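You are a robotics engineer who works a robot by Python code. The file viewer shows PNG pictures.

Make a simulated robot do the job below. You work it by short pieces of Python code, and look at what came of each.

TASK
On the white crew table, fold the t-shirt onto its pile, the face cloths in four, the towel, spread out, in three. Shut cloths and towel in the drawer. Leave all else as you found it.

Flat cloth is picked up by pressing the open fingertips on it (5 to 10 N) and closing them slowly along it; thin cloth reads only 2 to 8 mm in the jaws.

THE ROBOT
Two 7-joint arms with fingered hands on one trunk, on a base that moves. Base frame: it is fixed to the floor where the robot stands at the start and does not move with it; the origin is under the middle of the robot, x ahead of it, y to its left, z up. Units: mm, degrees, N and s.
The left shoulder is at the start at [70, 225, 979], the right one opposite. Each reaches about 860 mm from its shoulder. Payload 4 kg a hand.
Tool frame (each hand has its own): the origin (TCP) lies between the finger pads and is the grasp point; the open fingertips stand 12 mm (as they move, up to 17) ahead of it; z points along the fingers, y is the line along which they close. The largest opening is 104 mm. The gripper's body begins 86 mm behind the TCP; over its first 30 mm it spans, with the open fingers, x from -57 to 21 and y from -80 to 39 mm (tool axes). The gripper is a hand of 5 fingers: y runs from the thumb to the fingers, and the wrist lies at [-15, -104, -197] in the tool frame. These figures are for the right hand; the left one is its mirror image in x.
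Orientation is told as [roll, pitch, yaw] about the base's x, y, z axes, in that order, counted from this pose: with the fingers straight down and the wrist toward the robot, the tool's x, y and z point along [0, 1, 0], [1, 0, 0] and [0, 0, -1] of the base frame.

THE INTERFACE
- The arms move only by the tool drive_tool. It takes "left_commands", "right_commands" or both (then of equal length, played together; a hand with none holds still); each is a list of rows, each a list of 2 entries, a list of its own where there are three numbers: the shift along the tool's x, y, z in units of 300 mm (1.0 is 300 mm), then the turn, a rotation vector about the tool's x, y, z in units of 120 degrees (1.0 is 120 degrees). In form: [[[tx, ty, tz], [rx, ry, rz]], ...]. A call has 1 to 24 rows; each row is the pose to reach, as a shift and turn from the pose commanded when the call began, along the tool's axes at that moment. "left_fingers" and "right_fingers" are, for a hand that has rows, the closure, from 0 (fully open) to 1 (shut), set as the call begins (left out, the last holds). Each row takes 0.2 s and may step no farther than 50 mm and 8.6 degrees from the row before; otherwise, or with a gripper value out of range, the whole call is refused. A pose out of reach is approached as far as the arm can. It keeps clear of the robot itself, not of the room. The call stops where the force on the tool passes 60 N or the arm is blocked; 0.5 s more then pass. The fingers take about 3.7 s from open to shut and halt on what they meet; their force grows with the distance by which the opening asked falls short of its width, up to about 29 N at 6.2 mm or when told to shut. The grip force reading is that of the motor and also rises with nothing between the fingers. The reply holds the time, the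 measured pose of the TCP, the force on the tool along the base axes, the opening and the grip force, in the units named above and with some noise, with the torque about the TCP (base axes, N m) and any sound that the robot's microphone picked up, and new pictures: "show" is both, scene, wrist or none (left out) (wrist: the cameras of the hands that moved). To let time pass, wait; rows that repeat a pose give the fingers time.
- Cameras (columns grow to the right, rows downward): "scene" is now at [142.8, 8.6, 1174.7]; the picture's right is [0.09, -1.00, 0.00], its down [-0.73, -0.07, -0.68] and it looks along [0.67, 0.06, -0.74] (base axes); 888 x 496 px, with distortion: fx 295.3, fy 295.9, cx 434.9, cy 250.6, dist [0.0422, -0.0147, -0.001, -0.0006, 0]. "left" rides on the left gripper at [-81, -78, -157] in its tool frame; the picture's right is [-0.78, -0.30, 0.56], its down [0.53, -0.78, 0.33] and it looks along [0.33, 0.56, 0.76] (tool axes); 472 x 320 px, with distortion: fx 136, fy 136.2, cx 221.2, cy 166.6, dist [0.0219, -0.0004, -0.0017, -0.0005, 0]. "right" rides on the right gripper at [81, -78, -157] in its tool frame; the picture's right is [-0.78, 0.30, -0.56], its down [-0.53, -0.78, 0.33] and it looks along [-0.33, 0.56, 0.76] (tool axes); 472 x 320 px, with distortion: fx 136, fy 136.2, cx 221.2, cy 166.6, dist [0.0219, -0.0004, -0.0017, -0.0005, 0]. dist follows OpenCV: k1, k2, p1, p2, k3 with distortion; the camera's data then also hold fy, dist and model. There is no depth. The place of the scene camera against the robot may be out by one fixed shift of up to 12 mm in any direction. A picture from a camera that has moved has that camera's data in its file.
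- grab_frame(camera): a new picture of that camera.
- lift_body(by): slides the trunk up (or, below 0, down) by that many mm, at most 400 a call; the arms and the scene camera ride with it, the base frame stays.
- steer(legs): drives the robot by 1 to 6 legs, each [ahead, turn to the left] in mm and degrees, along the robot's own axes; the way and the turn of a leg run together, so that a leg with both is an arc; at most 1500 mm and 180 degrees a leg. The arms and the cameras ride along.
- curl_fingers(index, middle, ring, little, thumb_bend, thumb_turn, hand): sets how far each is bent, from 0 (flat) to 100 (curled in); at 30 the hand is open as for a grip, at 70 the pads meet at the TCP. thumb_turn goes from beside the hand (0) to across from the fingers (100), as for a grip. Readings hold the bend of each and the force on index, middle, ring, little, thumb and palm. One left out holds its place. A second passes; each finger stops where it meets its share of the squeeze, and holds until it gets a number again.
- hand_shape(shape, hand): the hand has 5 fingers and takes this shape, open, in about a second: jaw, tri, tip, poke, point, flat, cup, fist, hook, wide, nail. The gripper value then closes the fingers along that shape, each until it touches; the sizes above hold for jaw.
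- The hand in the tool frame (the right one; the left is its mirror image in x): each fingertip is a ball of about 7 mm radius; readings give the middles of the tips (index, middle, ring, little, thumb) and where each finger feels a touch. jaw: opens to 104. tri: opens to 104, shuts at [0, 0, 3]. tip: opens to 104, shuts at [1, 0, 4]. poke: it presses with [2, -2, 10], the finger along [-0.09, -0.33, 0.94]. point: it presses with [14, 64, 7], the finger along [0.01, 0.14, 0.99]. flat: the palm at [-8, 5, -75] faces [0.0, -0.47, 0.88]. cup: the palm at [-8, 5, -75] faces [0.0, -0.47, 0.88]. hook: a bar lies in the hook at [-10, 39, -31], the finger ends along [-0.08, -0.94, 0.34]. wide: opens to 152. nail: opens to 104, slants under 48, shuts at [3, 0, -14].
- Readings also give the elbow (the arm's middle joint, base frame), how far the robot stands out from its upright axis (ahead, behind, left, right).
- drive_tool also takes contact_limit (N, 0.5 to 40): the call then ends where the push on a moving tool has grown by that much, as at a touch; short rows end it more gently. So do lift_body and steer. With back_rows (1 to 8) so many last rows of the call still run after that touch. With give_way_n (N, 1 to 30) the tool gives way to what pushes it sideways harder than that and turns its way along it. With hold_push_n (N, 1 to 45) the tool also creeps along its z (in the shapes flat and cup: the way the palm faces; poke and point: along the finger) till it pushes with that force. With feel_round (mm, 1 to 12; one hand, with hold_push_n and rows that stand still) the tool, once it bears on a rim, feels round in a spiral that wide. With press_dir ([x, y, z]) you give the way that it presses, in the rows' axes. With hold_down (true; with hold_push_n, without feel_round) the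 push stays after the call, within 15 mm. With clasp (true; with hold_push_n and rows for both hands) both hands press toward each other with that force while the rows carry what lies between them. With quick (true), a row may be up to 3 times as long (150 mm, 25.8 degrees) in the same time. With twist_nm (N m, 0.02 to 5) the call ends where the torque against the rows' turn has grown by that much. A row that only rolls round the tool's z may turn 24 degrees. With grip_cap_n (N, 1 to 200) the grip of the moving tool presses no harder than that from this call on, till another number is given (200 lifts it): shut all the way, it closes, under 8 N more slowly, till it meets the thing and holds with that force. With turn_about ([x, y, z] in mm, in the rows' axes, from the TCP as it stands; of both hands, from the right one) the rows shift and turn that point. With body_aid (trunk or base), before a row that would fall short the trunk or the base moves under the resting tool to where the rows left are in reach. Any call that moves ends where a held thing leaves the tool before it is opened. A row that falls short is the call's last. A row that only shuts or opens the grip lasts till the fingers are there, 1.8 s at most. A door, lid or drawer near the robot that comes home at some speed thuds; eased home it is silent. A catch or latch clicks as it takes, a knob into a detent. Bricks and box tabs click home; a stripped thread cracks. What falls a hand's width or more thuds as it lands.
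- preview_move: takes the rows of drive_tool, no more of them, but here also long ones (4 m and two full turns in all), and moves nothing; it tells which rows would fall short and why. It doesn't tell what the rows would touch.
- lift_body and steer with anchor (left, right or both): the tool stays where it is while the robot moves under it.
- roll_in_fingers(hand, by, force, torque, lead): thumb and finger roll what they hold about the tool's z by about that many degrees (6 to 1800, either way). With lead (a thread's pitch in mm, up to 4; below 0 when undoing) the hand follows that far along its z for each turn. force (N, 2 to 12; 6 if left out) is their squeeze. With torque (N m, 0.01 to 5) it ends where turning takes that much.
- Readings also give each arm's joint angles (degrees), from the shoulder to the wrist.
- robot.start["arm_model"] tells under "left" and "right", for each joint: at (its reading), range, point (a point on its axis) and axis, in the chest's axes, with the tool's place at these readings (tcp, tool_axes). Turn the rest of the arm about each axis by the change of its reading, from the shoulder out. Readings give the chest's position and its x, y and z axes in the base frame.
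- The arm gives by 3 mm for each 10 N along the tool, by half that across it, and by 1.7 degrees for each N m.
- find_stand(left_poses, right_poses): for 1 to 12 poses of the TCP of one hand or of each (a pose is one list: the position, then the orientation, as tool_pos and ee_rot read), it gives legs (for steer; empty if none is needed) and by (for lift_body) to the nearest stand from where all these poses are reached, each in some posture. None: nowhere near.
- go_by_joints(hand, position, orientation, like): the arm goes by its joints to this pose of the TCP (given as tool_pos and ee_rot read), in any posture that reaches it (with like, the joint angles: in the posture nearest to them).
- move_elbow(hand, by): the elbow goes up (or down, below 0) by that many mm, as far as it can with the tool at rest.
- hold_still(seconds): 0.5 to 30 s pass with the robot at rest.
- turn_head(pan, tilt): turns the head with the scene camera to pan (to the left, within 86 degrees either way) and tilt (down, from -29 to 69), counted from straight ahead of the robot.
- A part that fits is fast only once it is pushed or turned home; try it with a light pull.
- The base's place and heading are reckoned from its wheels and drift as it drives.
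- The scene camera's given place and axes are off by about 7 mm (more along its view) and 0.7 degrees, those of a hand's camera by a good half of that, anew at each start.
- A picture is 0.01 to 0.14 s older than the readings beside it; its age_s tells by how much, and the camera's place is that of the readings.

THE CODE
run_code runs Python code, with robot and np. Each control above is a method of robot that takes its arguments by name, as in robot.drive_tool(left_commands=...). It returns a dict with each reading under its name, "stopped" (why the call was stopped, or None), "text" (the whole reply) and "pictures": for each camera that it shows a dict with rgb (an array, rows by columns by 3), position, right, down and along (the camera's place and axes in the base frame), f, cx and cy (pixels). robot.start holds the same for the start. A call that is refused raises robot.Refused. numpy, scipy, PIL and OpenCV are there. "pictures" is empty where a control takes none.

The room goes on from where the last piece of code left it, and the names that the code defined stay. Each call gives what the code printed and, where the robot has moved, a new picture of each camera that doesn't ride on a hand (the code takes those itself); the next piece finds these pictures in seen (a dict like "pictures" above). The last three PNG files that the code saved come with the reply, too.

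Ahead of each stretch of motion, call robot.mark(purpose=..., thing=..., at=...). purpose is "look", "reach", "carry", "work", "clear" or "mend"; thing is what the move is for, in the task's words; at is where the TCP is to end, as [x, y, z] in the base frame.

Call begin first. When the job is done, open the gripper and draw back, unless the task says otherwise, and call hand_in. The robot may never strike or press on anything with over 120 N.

Request:
begin()

```text
The code runs in /workdir/runs/start0.
clock: 0.0
left_tool_pos: [560.8, 277.6, 898.1]
left_ee_rot: [0.1, 0.0, 0.1]
left_force: [0.0, 0.0, 0.0]
left_torque: [0.0, 0.0, 0.0]
left_grip_width: 103.5
left_finger_force: 0.1
left_shape: jaw
left_bend: [30.0, 30.0, 30.0, 30.0, 30.0, 97.0]
left_finger forces: [0.0, 0.1, 0.0, 0.0, 0.0, 0.1]
left_fingertips: [[-6.2, 57.3, 3.3], [11.2, 58.8, 4.4], [28.3, 59.8, -0.2], [42.7, 56.9, -18.2], [-0.4, -58.7, 2.6]]
left_joint angles: [66.9, 49.1, -36.3, 108.0, 56.8, -101.0, 37.8]
left_elbow: [283.0, 467.0, 905.0]
right_tool_pos: [472.3, -201.2, 899.8]
right_ee_rot: [0.0, 0.1, 0.0]
right_force: [0.0, 0.0, 0.0]
right_torque: [0.0, 0.0, 0.0]
right_grip_width: 103.7
right_finger_force: 0.1
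right_shape: jaw
right_bend: [30.0, 30.0, 30.0, 30.0, 30.0, 97.0]
right_finger forces: [0.1, 0.0, 0.0, 0.0, 0.1, 0.0]
right_fingertips: [[6.3, 58.4, 2.4], [-10.9, 58.8, 4.4], [-27.6, 58.5, 0.5], [-42.4, 56.8, -18.8], [0.6, -59.2, 2.3]]
right_joint angles: [88.3, 55.8, -62.8, 127.3, -110.2, 97.5, -114.9]
right_elbow: [271.0, -488.0, 982.0]
trunk travel left (down, up): [-474.0, 466.0]
robot x, y, heading: [0.6, 1.3, -0.1]
stands out: [640.0, 270.0, 550.0, 560.0]
chest position: [0.2, 0.0, 978.9]
chest axes: [[1.0, 0.0, -0.0002], [0.0, 1.0, 0.0], [0.0002, 0.0, 1.0]]
head pan, tilt: [5.3, 47.4]
at 0 s; pictures: scene
```

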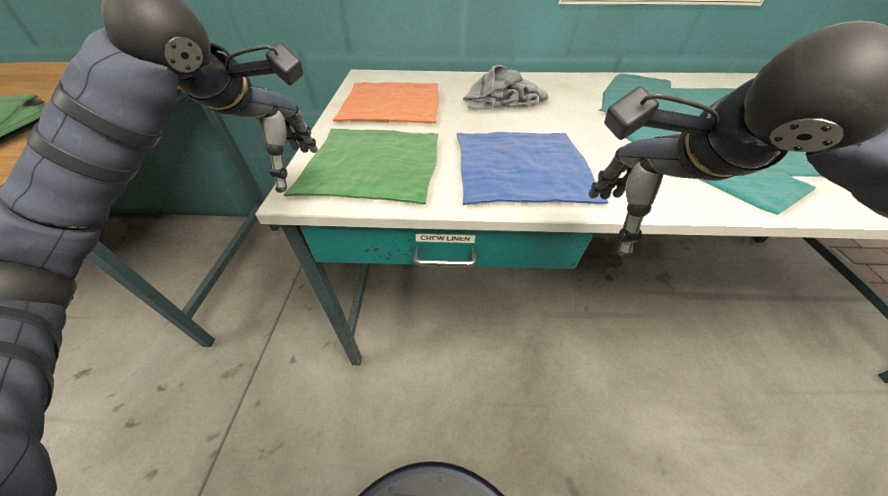

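```python
print(robot.start.keys())
for k,v in robot.start.items():
    if k not in ('pictures','text'): print(k, v)
p=robot.start['pictures']['scene']
print({k:v for k,v in p.items() if k!='rgb'})
from PIL import Image
Image.fromarray(p['rgb']).resize((1776,992),Image.LANCZOS).save('s0.png')
print([m for m in dir(robot) if not m.startswith('_')])
```

```text
dict_keys(['stopped', 'text', 'clock', 'left_tool_pos', 'left_ee_rot', 'left_force', 'left_torque', 'left_grip_width', 'left_finger_force', 'left_shape', 'left_bend', 'left_finger forces', 'left_fingertips', 'left_joint angles', 'left_elbow', 'right_tool_pos', 'right_ee_rot', 'right_force', 'right_torque', 'right_grip_width', 'right_finger_force', 'right_shape', 'right_bend', 'right_finger forces', 'right_fingertips', 'right_joint angles', 'right_elbow', 'trunk travel left (down, up)', 'robot x, y, heading', 'stands out', 'chest position', 'chest axes', 'head pan, tilt', 'pictures', 'arm_model'])
stopped None
clock 0.0
left_tool_pos [560.8, 277.6, 898.1]
left_ee_rot [0.1, 0.0, 0.1]
left_force [0.0, 0.0, 0.0]
left_torque [0.0, 0.0, 0.0]
left_grip_width 103.5
left_finger_force 0.1
left_shape jaw
left_bend [30.0, 30.0, 30.0, 30.0, 30.0, 97.0]
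left_finger forces [0.0, 0.1, 0.0, 0.0, 0.0, 0.1]
left_fingertips [[-6.2, 57.3, 3.3], [11.2, 58.8, 4.4], [28.3, 59.8, -0.2], [42.7, 56.9, -18.2], [-0.4, -58.7, 2.6]]
left_joint angles [66.9, 49.1, -36.3, 108.0, 56.8, -101.0, 37.8]
left_elbow [283.0, 467.0, 905.0]
right_tool_pos [472.3, -201.2, 899.8]
right_ee_rot [0.0, 0.1, 0.0]
right_force [0.0, 0.0, 0.0]
right_torque [0.0, 0.0, 0.0]
right_grip_width 103.7
right_finger_force 0.1
right_shape jaw
right_bend [30.0, 30.0, 30.0, 30.0, 30.0, 97.0]
right_finger forces [0.1, 0.0, 0.0, 0.0, 0.1, 0.0]
right_fingertips [[6.3, 58.4, 2.4], [-10.9, 58.8, 4.4], [-27.6, 58.5, 0.5], [-42.4, 56.8, -18.8], [0.6, -59.2, 2.3]]
right_joint angles [88.3, 55.8, -62.8, 127.3, -110.2, 97.5, -114.9]
right_elbow [271.0, -488.0, 982.0]
trunk travel left (down, up) [-474.0, 466.0]
robot x, y, heading [0.6, 1.3, -0.1]
stands out [640.0, 270.0, 550.0, 560.0]
chest position [0.2, 0.0, 978.9]
chest axes [[1.0, 0.0, -0.0002], [0.0, 1.0, 0.0], [0.0002, 0.0, 1.0]]
head pan, tilt [5.3, 47.4]
arm_model {'left': {'at': [66.88, 49.1, -36.28, 107.98, 56.84, -100.96, 37.83], 'range': [[-66.0, 170.0], [-23.0, 147.0], [-147.0, 147.0], [2.0, 144.0], [-164.0, 164.0], [-115.0, 115.0], [-172.0, 172.0]], 'point': [[69.8, 155.0, 0.1], [69.8, 225.0, 0.1], [129.5, 299.8, -25.4], [283.1, 466.7, -73.4], [349.3, 418.9, -13.5], [456.0, 292.1, 116.7], [489.1, 292.2, 72.7]], 'axis': [[0.0, -1.0, 0.0], [0.3925, 0.0, 0.9198], [-0.6023, -0.7558, 0.257], [0.3282, -0.5279, -0.7834], [-0.5063, 0.6018, -0.6176], [-0.488, -0.7905, -0.3701], [-0.6017, -0.0025, 0.7987]], 'slides': [False, False, False, False, False, False, False], 'tcp': [560.5, 277.6, -80.6], 'tool_axes': [[-0.0024, 1.0, 0.0014], [1.0, 0.0024, -0.0001], [-0.0001, 0.0014, -1.0]]}, 'right': {'at': [88.26, 55.77, -62.84, 127.27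, -110.22, 97.49, -114.92], 'range': [[-66.0, 170.0], [-23.0, 147.0], [-147.0, 147.0], [2.0, 144.0], [-164.0, 164.0], [-115.0, 115.0], [-172.0, 172.0]], 'point': [[69.8, -155.0, 0.1], [69.8, -225.0, 0.1], [125.5, -306.9, -1.6], [270.3, -487.9, 3.1], [313.7, -405.8, 43.4], [367.6, -216.3, 118.4], [400.7, -216.3, 74.4]], 'axis': [[0.0, -1.0, 0.0], [-0.0302, 0.0, -0.9995], [0.5622, -0.8268, -0.017], [-0.3504, -0.2567, 0.9007], [0.2557, 0.899, 0.3557], [-0.7245, 0.4218, -0.5452], [0.6013, 0.0001, -0.799]], 'slides': [False, False, False, False, False, False, False], 'tcp': [471.9, -201.3, -78.9], 'tool_axes': [[0.0003, 1.0, 0.0003], [1.0, -0.0003, -0.0006], [-0.0006, 0.0003, -1.0]]}}
{'position': array([ 142.8,    8.6, 1174.7]), 'right': array([ 0.0919, -0.9958,  0.    ]), 'down': array([-0.7334, -0.0677, -0.6764]), 'along': array([ 0.6735,  0.0622, -0.7365]), 'f': 295.3, 'cx': 434.9, 'cy': 250.6, 'fy': 295.9, 'dist': array([ 0.0422, -0.0147, -0.001 , -0.0006,  0.    ]), 'model': 'radial', 'age_s': 0.04}
['Refused', 'start']
at 0 s; pictures: s0.png
```

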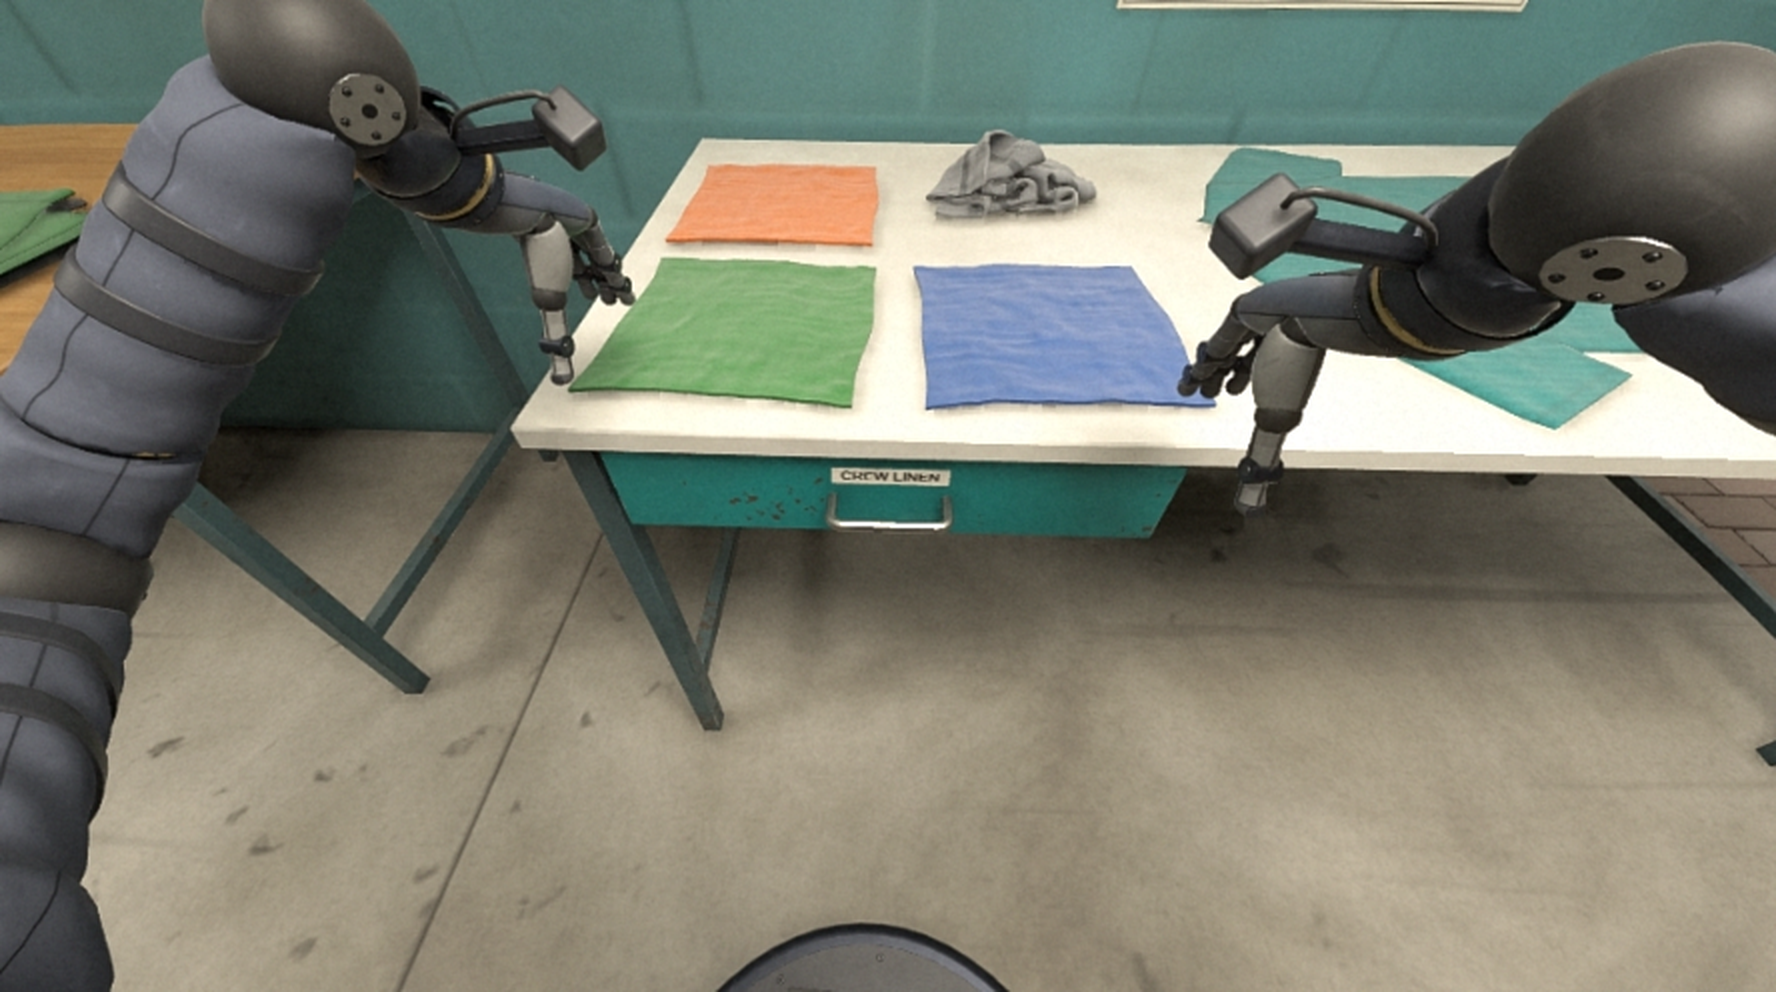

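```python
import cv2
def save(p,name,s=2,box=None):
    im=Image.fromarray(p['rgb'])
    if box: im=im.crop(box)
    im.resize((int(im.width*s),int(im.height*s)),Image.LANCZOS).save(name)
S0=p
rl=robot.grab_frame(camera='left'); rr=robot.grab_frame(camera='right')
print(rl.keys()); print(rl['text'])
L0=rl['pictures']['left']; R0=rr['pictures']['right']
save(L0,'l.png',3); save(R0,'r.png',3)
robot.mark(purpose='look',thing='t-shirt and its pile',at=[472,-201,900])
r=robot.turn_head(pan=-35,tilt=25)
S1=r['pictures']['scene']; save(S1,'s.png')
print(r['text'])
```

```text
dict_keys(['stopped', 'text', 'taken', 'pictures'])
taken
clock: 1.5
left_tool_pos: [560.8, 277.6, 898.1]
left_ee_rot: [0.1, 0.0, 0.1]
left_force: [-0.1, -0.1, 0.0]
left_torque: [0.0, -0.01, 0.01]
left_grip_width: 103.5
left_finger_force: 0.1
left_shape: jaw
left_bend: [30.0, 30.0, 30.0, 30.0, 30.0, 97.0]
left_finger forces: [0.1, 0.0, 0.0, 0.0, 0.0, 0.0]
left_fingertips: [[-6.2, 57.3, 3.3], [11.2, 58.8, 4.4], [28.3, 59.8, -0.2], [42.7, 56.9, -18.2], [-0.4, -58.7, 2.6]]
left_joint angles: [66.9, 49.1, -36.3, 108.0, 56.8, -101.0, 37.8]
left_elbow: [283.0, 467.0, 905.0]
right_tool_pos: [472.3, -201.2, 899.8]
right_ee_rot: [0.0, 0.1, 0.0]
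right_force: [-0.1, 0.0, -0.1]
right_torque: [0.01, -0.01, -0.02]
right_grip_width: 103.7
right_finger_force: 0.2
right_shape: jaw
right_bend: [30.0, 30.0, 30.0, 30.0, 30.0, 97.0]
right_finger forces: [0.0, 0.0, 0.0, 0.0, 0.0, 0.0]
right_fingertips: [[6.3, 58.4, 2.4], [-10.9, 58.8, 4.4], [-27.6, 58.5, 0.5], [-42.4, 56.8, -18.8], [0.6, -59.2, 2.3]]
right_joint angles: [88.3, 55.8, -62.8, 127.3, -110.2, 97.5, -114.9]
right_elbow: [271.0, -488.0, 982.0]
trunk travel left (down, up): [-474.0, 466.0]
robot x, y, heading: [0.6, 1.3, -0.1]
stands out: [640.0, 270.0, 550.0, 560.0]
chest position: [0.2, 0.0, 978.9]
chest axes: [[1.0, 0.0, -0.0002], [0.0, 1.0, 0.0], [0.0002, 0.0, 1.0]]
head pan, tilt: [-35.0, 25.1]
at 1 s; pictures: scene, l.png, r.png, s.png
```

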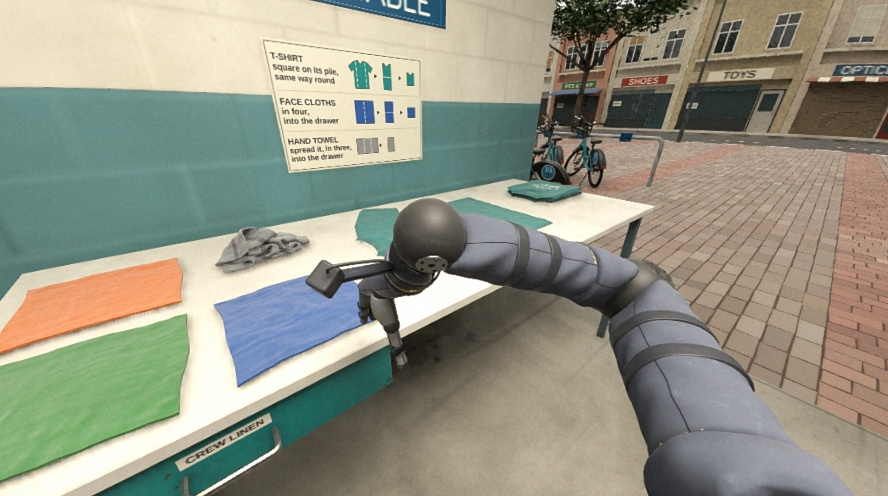

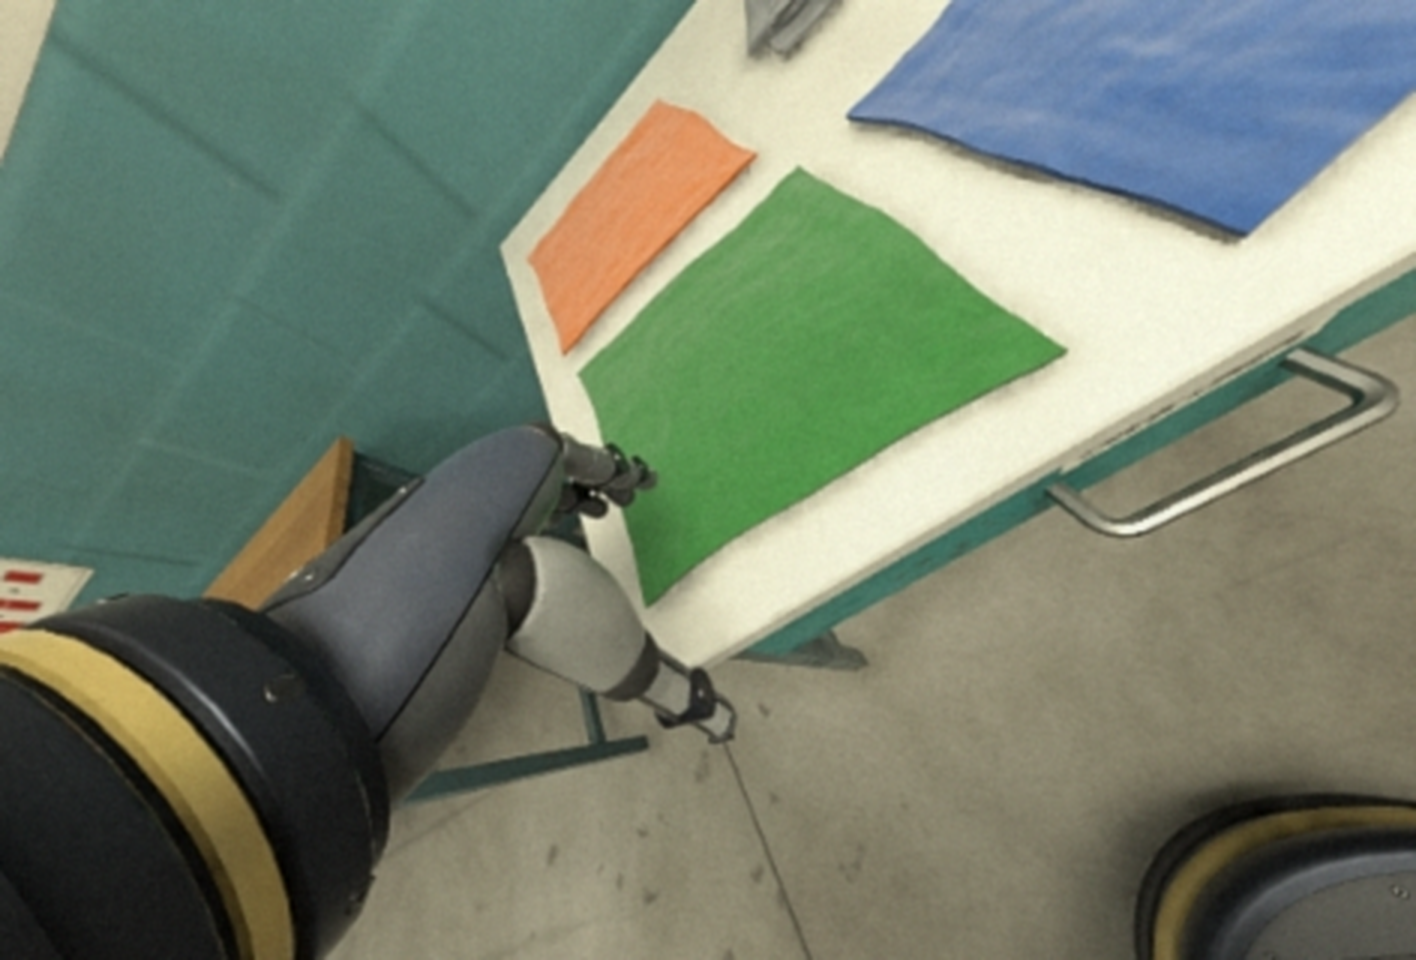

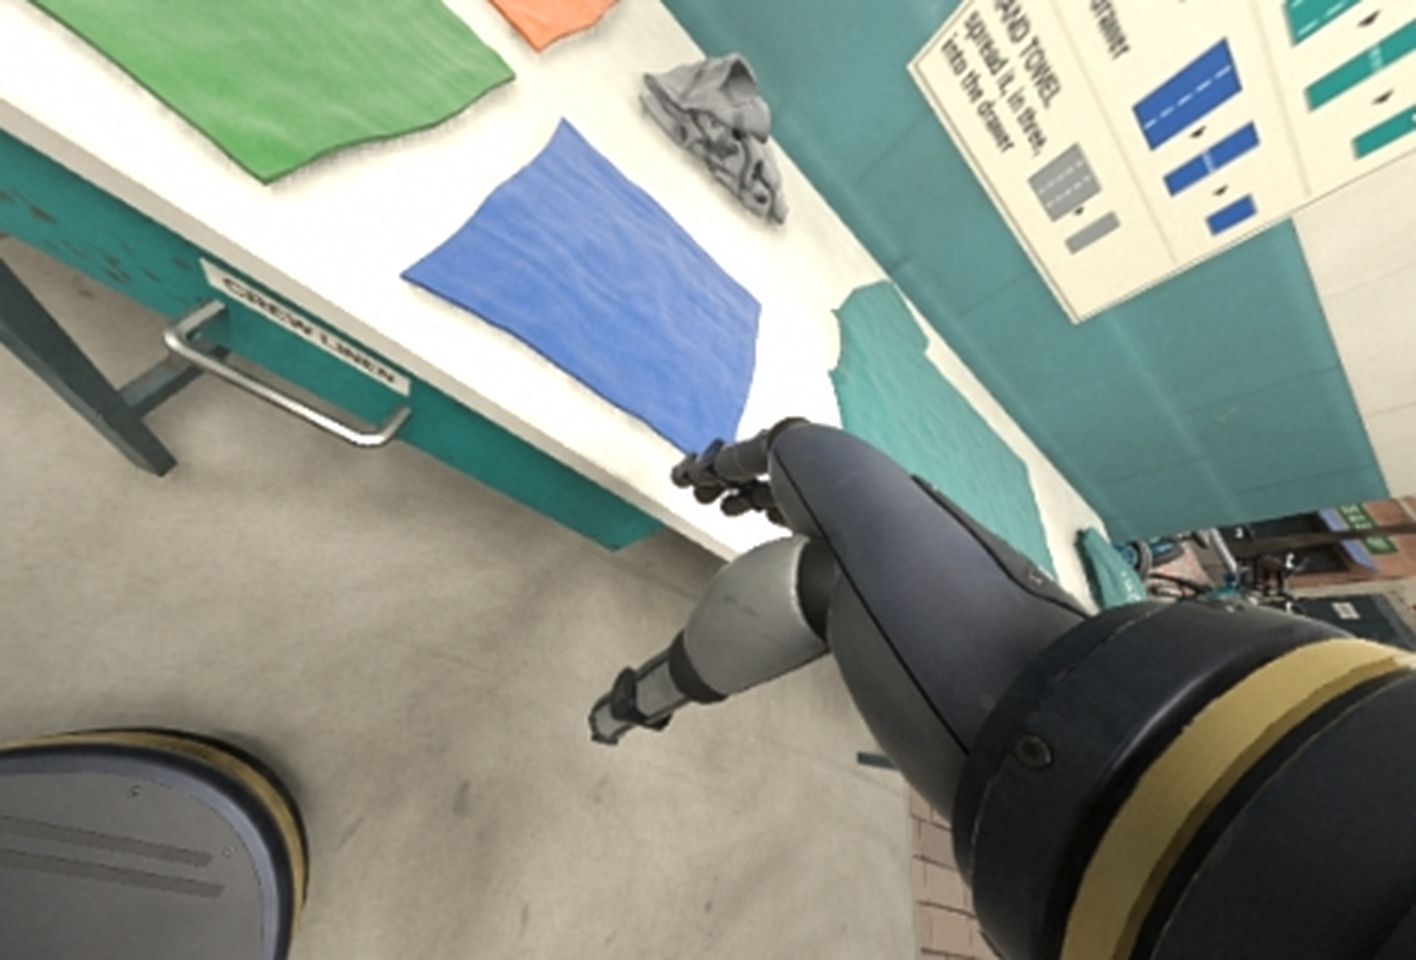

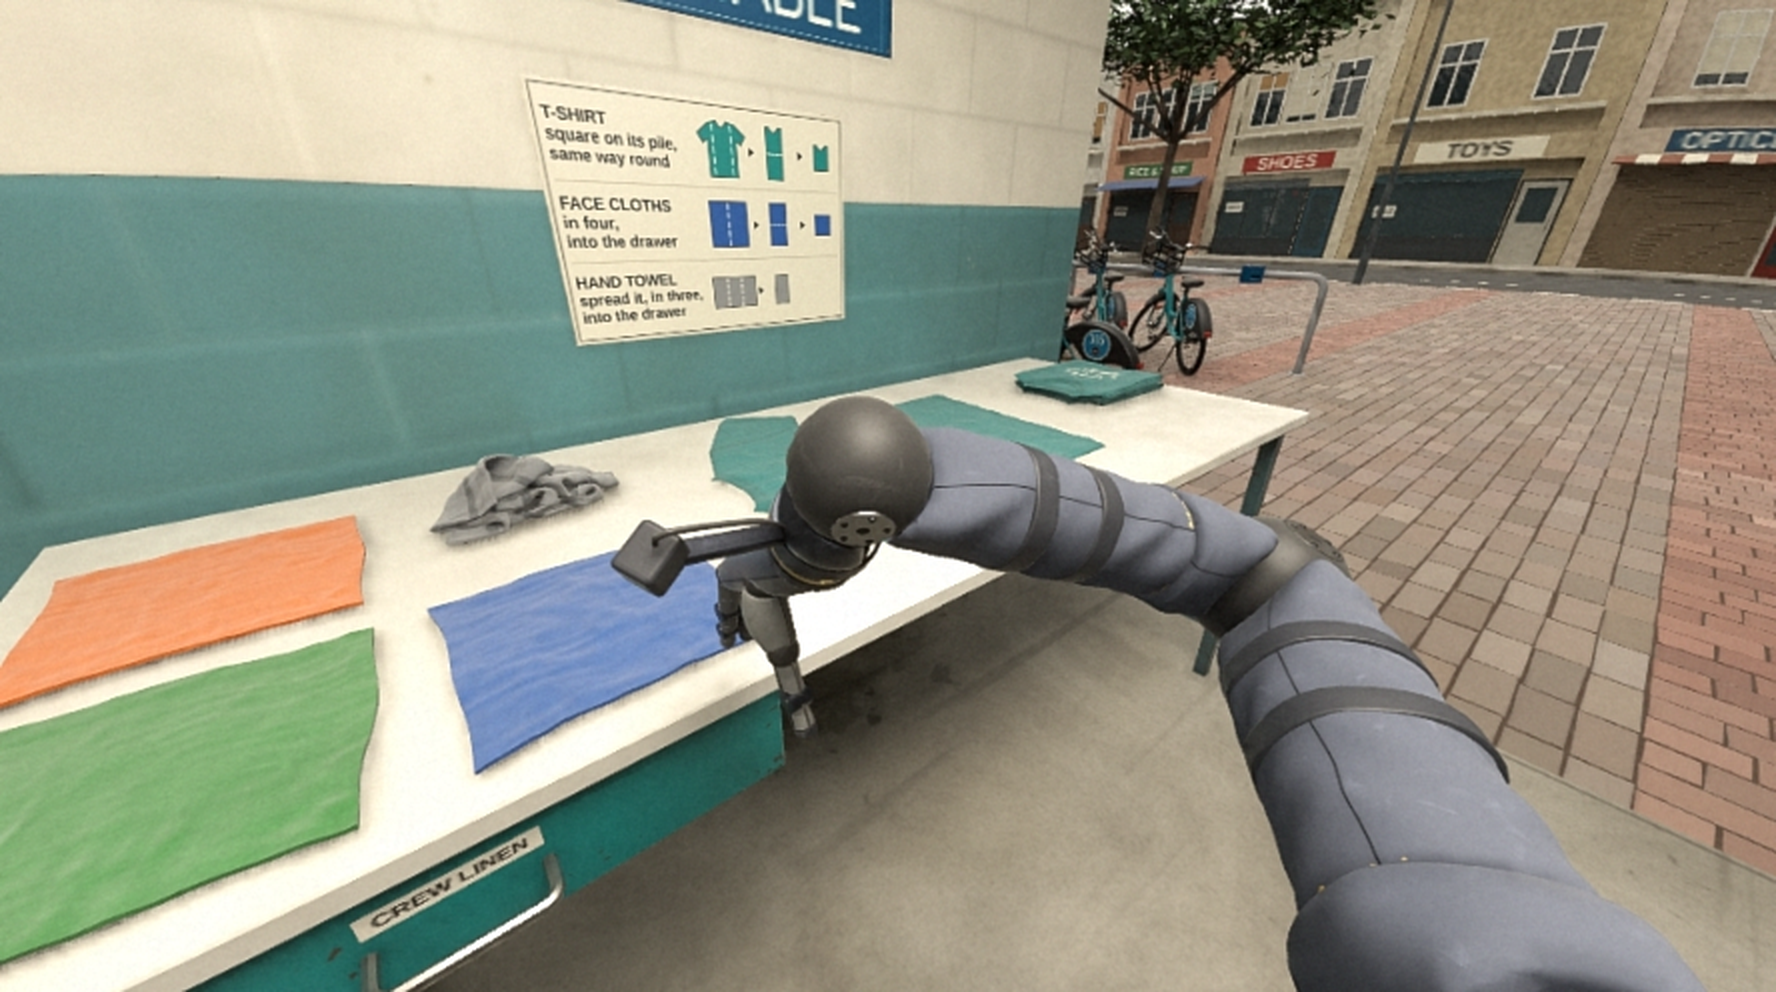

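```python
save(S1,'a.png',8,(255,30,430,180))
save(S1,'b.png',8,(490,165,660,235))
def ray(p,u,v):
    K=np.array([[p['f'],0,p['cx']],[0,p.get('fy',p['f']),p['cy']],[0,0,1.]])
    x,y=cv2.undistortPointsIter(np.array([[[u,v]]],float),K,np.array(p['dist'],float),None,None,(cv2.TERM_CRITERIA_COUNT|cv2.TERM_CRITERIA_EPS,50,1e-9))[0,0]
    d=x*np.array(p['right'])+y*np.array(p['down'])+np.array(p['along'])
    return np.array(p['position'],float), d/np.linalg.norm(d)
def onz(p,u,v,z):
    o,d=ray(p,u,v); return o+d*(z-o[2])/d[2]
def tri(*obs):
    A=np.zeros((3,3));b=np.zeros(3);rs=[]
    for p,u,v in obs:
        o,d=ray(p,u,v); M=np.eye(3)-np.outer(d,d); A+=M;b+=M@o; rs.append((o,M))
    X=np.linalg.solve(A,b)
    return X.round(1),[round(float(np.linalg.norm(M@(X-o))),1) for o,M in rs]
def proj(p,X):
    X=np.atleast_2d(np.array(X,float))-np.array(p['position'])
    R=np.array([p['right'],p['down'],p['along']])
    c=X@R.T
    x=c[:,0]/c[:,2];y=c[:,1]/c[:,2]
    k1,k2,p1,p2,k3=p['dist']; r2=x*x+y*y
    rad=1+k1*r2+k2*r2**2+k3*r2**3
    xd=x*rad+2*p1*x*y+p2*(r2+2*x*x); yd=y*rad+p1*(r2+2*y*y)+2*p2*x*y
    return np.stack([p['f']*xd+p['cx'],p.get('fy',p['f'])*yd+p['cy']],1)
print('green near right',tri((S0,852/2,406/2),(L0,1067/3,351/3),(R0,266/3,183/3)))
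print('green far right',tri((S0,876/2,267/2),(L0,800/3,168/3),(R0,514/3,76/3)))
print('blue near left',tri((S0,927/2,408/2),(L0,1243/3,238/3),(R0,402/3,275/3)))
print('blue far left',tri((S0,914/2,267/2),(L0,848/3,118/3),(R0,563/3,118/3)))
print('orange near right',tri((S0,873/2,245/2),(L0,756/3,154/3),(R0,540/3,51/3)))
print('table far left',tri((S0,702/2,139/2),(L0,501/3,246/3)))
print('handle L',tri((S0,832/2,524/2),(L0,1120/3,528/3),(R0,172/3,340/3)))
print('handle R',tri((S0,947/2,526/2),(L0,1388/3,398/3),(R0,372/3,440/3)))
print('handle L root',tri((S0,832/2,497/2),(L0,1055/3,490/3),(R0,220/3,306/3)))
print('handle R root',tri((S0,946/2,500/2),(L0,1293/3,355/3),(R0,405/3,413/3)))
```

```text
green near right (array([598. ,  69.1, 810.3]), [1.8, 2.7, 0.9])
green far right (array([879.1,  68.7, 810.2]), [3.9, 5.2, 1.5])
blue near left (array([603.5,  -2.9, 808.2]), [2.9, 3.7, 1.3])
blue far left (array([886.1,  20.1, 810. ]), [3.0, 6.0, 3.0])
orange near right (array([953.1,  79.1, 807.3]), [1.6, 5.2, 3.5])
table far left (array([1369.2,  437.5,  797.8]), [5.1, 5.1])
handle L (array([526.1,  82.1, 719.1]), [1.0, 0.5, 1.0])
handle R (array([533.8, -32.1, 717.6]), [1.6, 1.7, 1.4])
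handle L root (array([563. ,  87.5, 717.1]), [0.4, 2.5, 2.2])
handle R root (array([571. , -32.7, 714.3]), [1.4, 0.7, 1.1])
at 1 s; pictures: a.png, b.png
```

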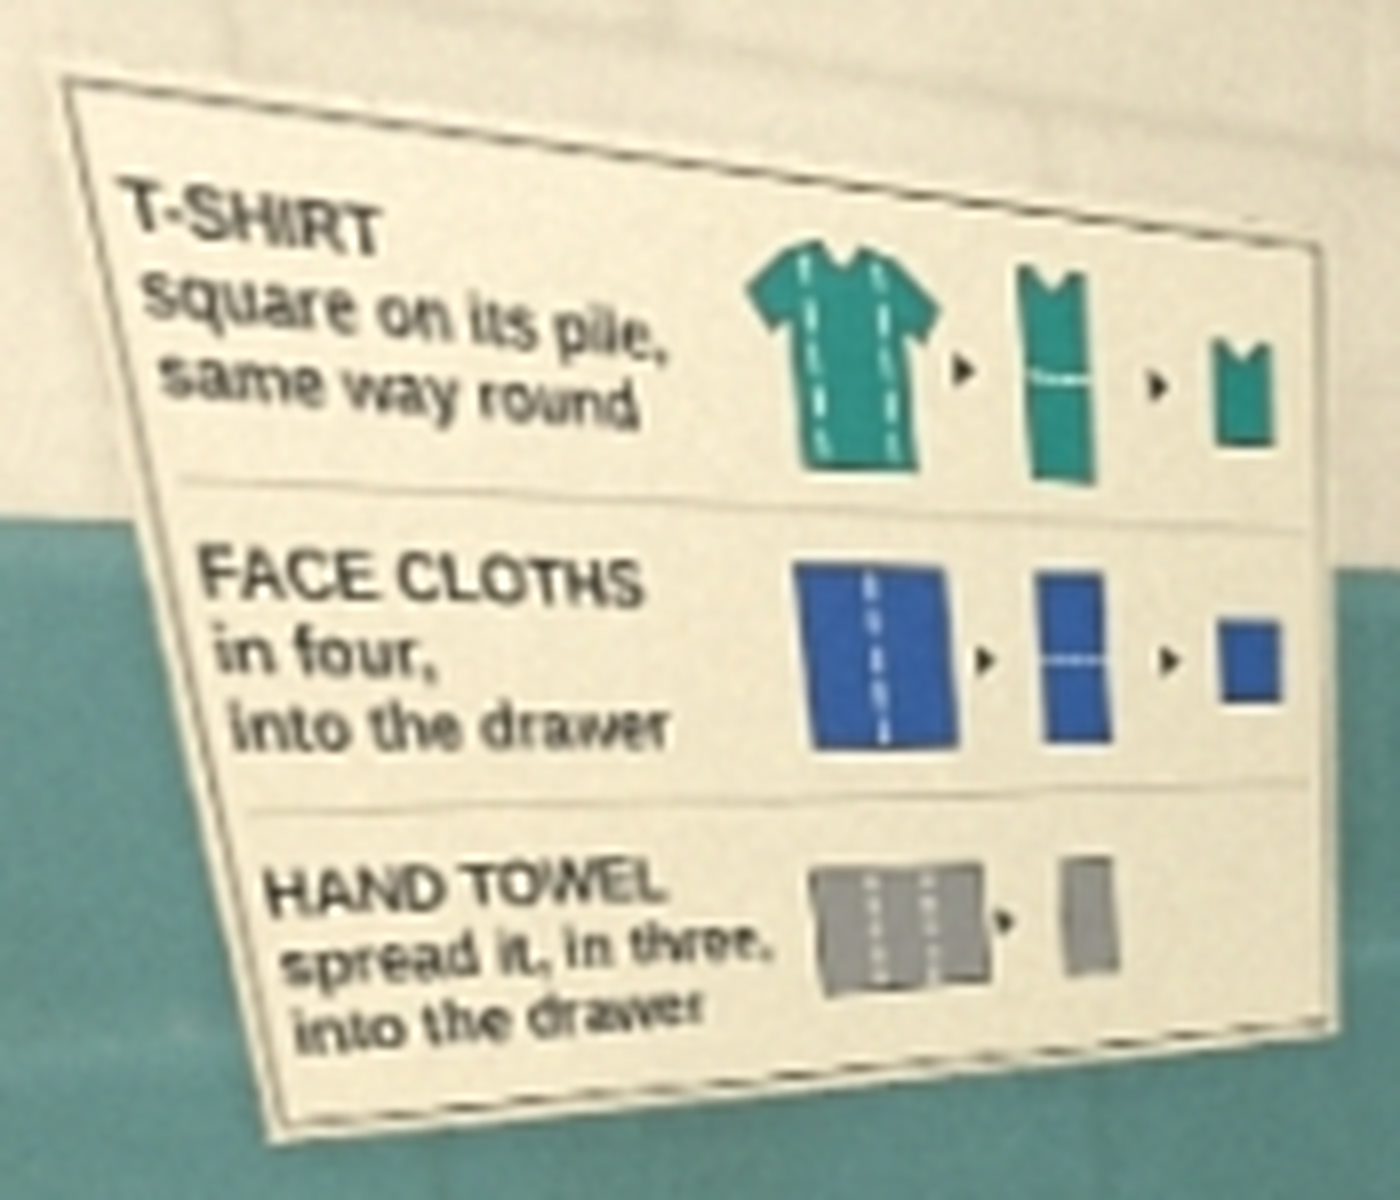

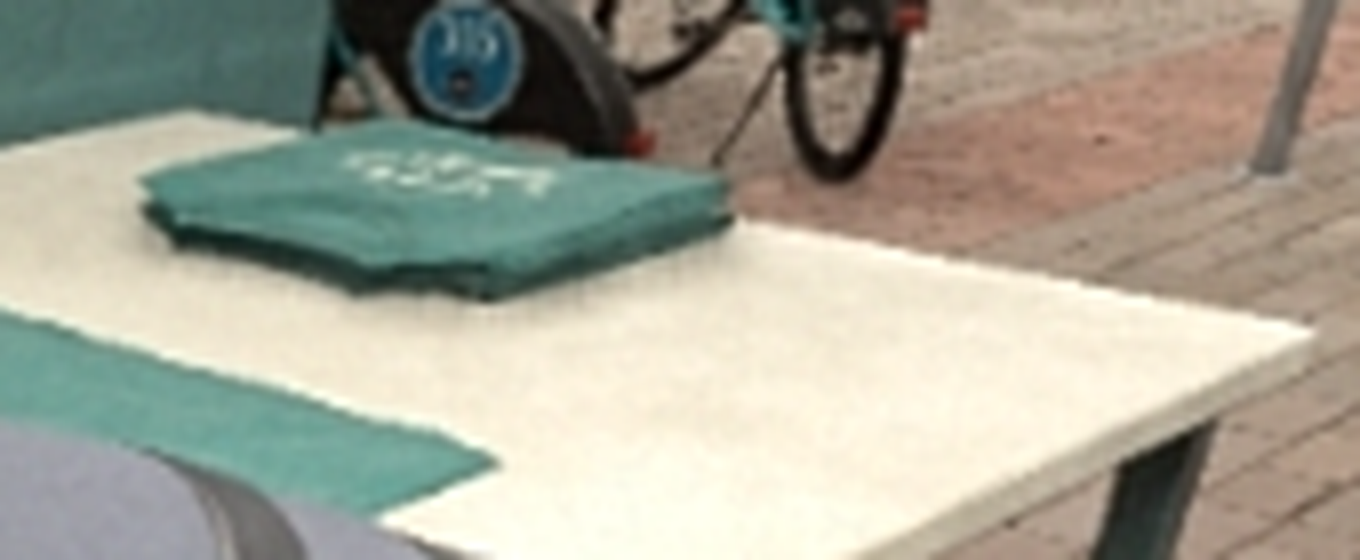

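```python
ZT=805
def ortho(p,x0,x1,y0,y1,z=None,s=1.0,grid=100,name=None):
    z=ZT if z is None else z
    H=int((x1-x0)*s);W=int((y1-y0)*s)
    xs=x1-(np.arange(H)+.5)/s; ys=y1-(np.arange(W)+.5)/s
    X,Y=np.meshgrid(xs,ys,indexing='ij')
    P=np.stack([X.ravel(),Y.ravel(),np.full(X.size,z)],1)
    uv=proj(p,P)
    c=(P-np.array(p['position']))@np.array([p['right'],p['down'],p['along']]).T
    bad=(c[:,2]<=1)|((c[:,0]**2+c[:,1]**2)/np.maximum(c[:,2],1)**2>(3.3 if p['f']>200 else 5))
    uv[bad]=-100
    im=cv2.remap(np.ascontiguousarray(p['rgb']),uv[:,0].reshape(H,W).astype('f4'),uv[:,1].reshape(H,W).astype('f4'),cv2.INTER_CUBIC)
    if grid:
        ov=im.copy()
        for x in range(int(np.ceil(x0/grid))*grid,int(x1)+1,grid):
            r=int((x1-x)*s); cv2.line(ov,(0,r),(W,r),(255,0,255),1)
        for y in range(int(np.ceil(y0/grid))*grid,int(y1)+1,grid):
            cc=int((y1-y)*s); cv2.line(ov,(cc,0),(cc,H),(255,0,255),1)
        im=cv2.addWeighted(im,.7,ov,.3,0)
        for x in range(int(np.ceil(x0/grid))*grid,int(x1)+1,grid):
            r=int((x1-x)*s); cv2.putText(im,str(x),(2,r-2),0,.45,(255,0,0),1,cv2.LINE_AA)
        for y in range(int(np.ceil(y0/grid))*grid,int(y1)+1,grid):
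            cc=int((y1-y)*s); cv2.putText(im,str(y),(cc+2,H-4),0,.45,(255,0,0),1,cv2.LINE_AA)
    if name: Image.fromarray(im).save(name)
    return im
ortho(S0,400,1500,-1200,600,s=.9,name='a.png');ortho(S1,400,1600,-2200,400,s=.65,name='b.png');
```

```text
at 1 s; pictures: a.png, b.png
```

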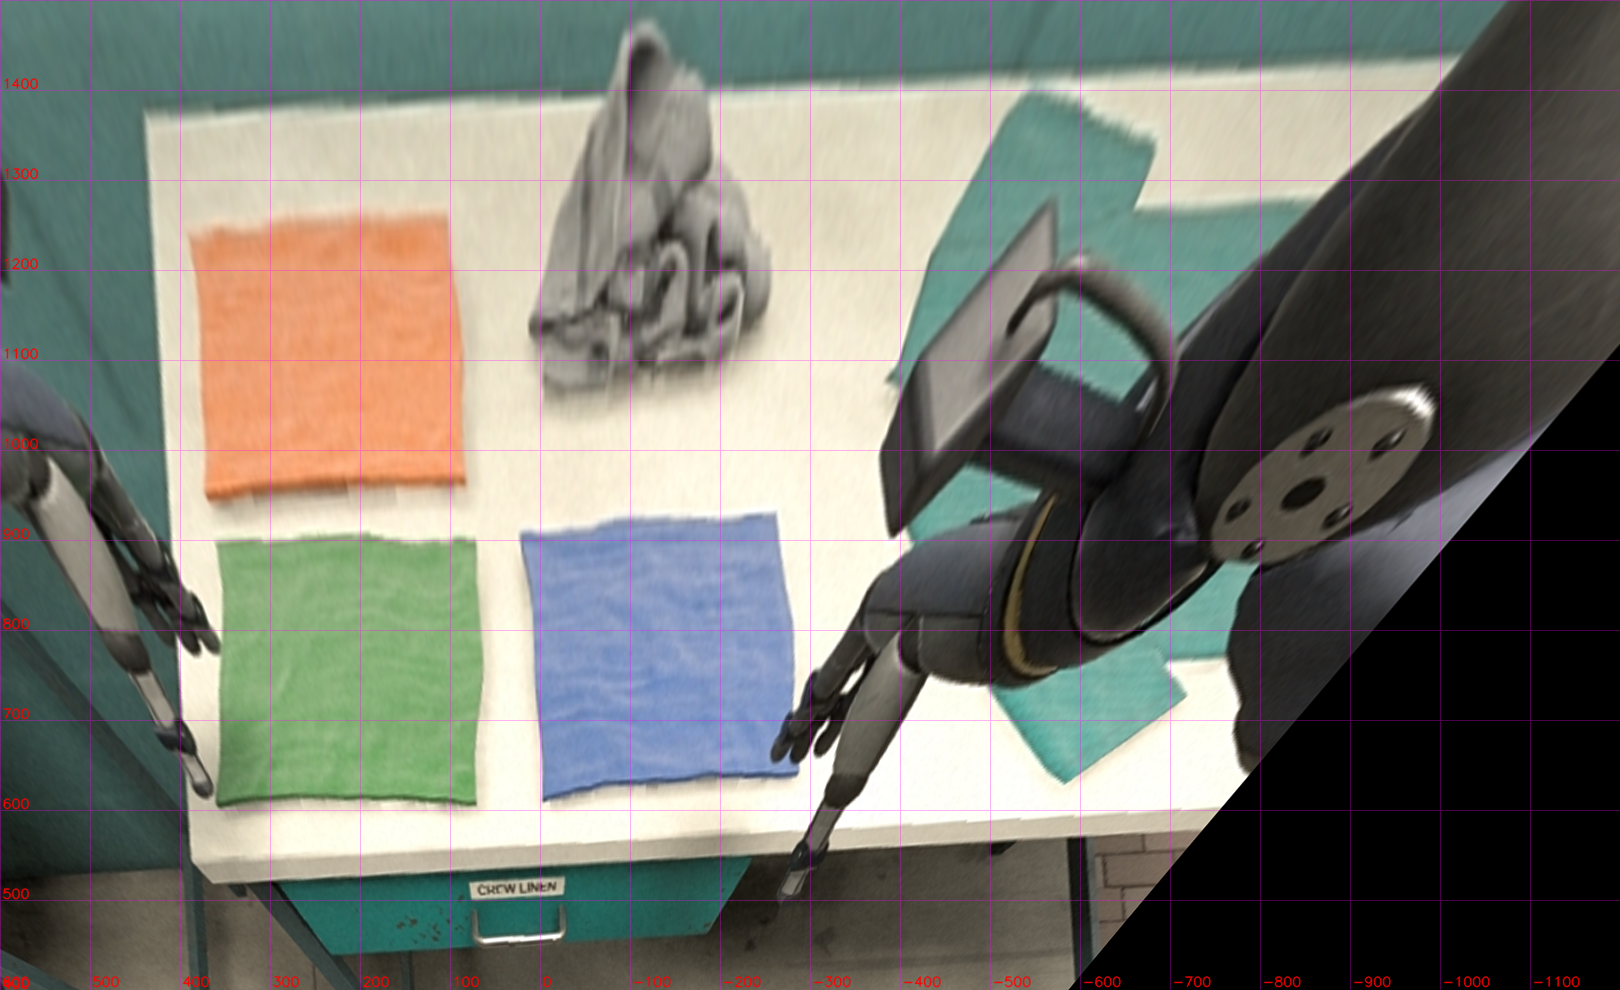

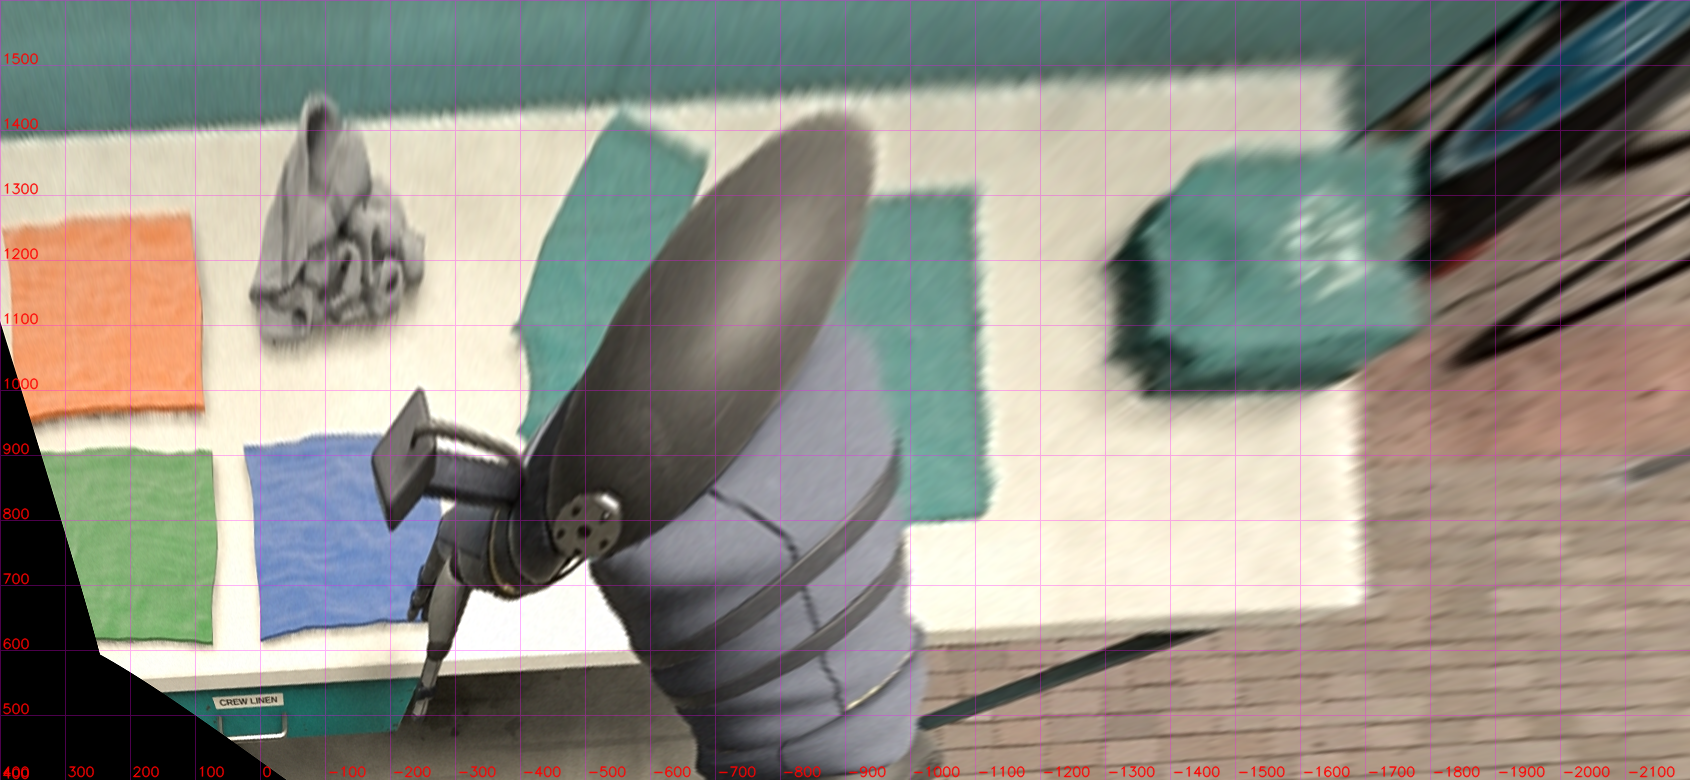

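```python
from scipy.spatial.transform import Rotation as Rot, Slerp
RZ0=np.array([[0,1,0],[1,0,0],[0,0,-1.]]).T
def R_of(rpy): return Rot.from_euler('xyz',rpy,degrees=True).as_matrix()@RZ0
def rpy_of(R): return Rot.from_matrix(R@RZ0.T).as_euler('xyz',degrees=True)
ST={}
def upd(r):
    for k,v in r.items():
        if k not in('pictures','text'): ST[k]=v
    return r
upd(robot.start)
def brief(r=None,hands=('left','right')):
    if r is not None and r.get('stopped'): print('STOPPED:',r['stopped'])
    if r is not None:
        t=r['text'].split('\nclock')[0]
        print('>',t[:600])
        for k in r:
            if 'sound' in k or 'heard' in k: print(k,r[k])
    for h in hands:
        print(h,'pos',ST[h+'_tool_pos'],'rot',ST[h+'_ee_rot'],'F',ST[h+'_force'],'w',ST[h+'_grip_width'],'gf',ST[h+'_finger_force'],'ff',ST[h+'_finger forces'],'elb',ST[h+'_elbow'])
    print('t',ST['clock'],'base',ST['robot x, y, heading'],'chest',ST['chest position'])
robot.mark(purpose='look',thing='way to the t-shirt',at=[472,-201,1100])
r=upd(robot.lift_body(by=200)); brief(r)
r=upd(robot.turn_head(pan=-72,tilt=38)); S2=r['pictures']['scene']; save(S2,'s.png')
```

```text
> clock: 4.5
left_tool_pos: [561.0, 278.0, 1097.4]
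left_ee_rot: [0.1, 0.1, 0.2]
left_force: [1.0, -0.5, -1.0]
left_torque: [0.08, 0.02, 0.12]
left_grip_width: 103.5
left_finger_force: 0.0
left_shape: jaw
left_bend: [30.0, 30.0, 30.0, 30.0, 30.0, 97.0]
left_finger forces: [0.1, 0.1, 0.1, 0.0, 0.1, 0.0]
left_fingertips: [[-6.2, 57.3, 3.3], [11.2, 58.8, 4.4], [28.3, 59.8, -0.2], [42.7, 56.9, -18.2], [-0.4, -58.7, 2.6]]
left_joint angles: [67.4, 49.3, -36.7, 107.8, 57.2, -100.9, 37.9]
left_elbow: [283.0, 467.0, 1105.0]
right_tool_pos: [472.9, -201.1, 1099.0]
right_ee_rot: [0.0, 0.1, 0.0]
right_force
left pos [561.0, 278.0, 1097.4] rot [0.1, 0.1, 0.2] F [1.0, -0.5, -1.0] w 103.5 gf 0.0 ff [0.1, 0.1, 0.1, 0.0, 0.1, 0.0] elb [283.0, 467.0, 1105.0]
right pos [472.9, -201.1, 1099.0] rot [0.0, 0.1, 0.0] F [-0.3, 0.4, -2.1] w 103.7 gf 0.0 ff [0.0, 0.0, 0.0, 0.0, 0.0, 0.0] elb [271.0, -488.0, 1182.0]
t 4.5 base [0.6, 1.3, -0.1] chest [0.5, 0.1, 1176.7]
at 6 s; pictures: scene, s.png
```

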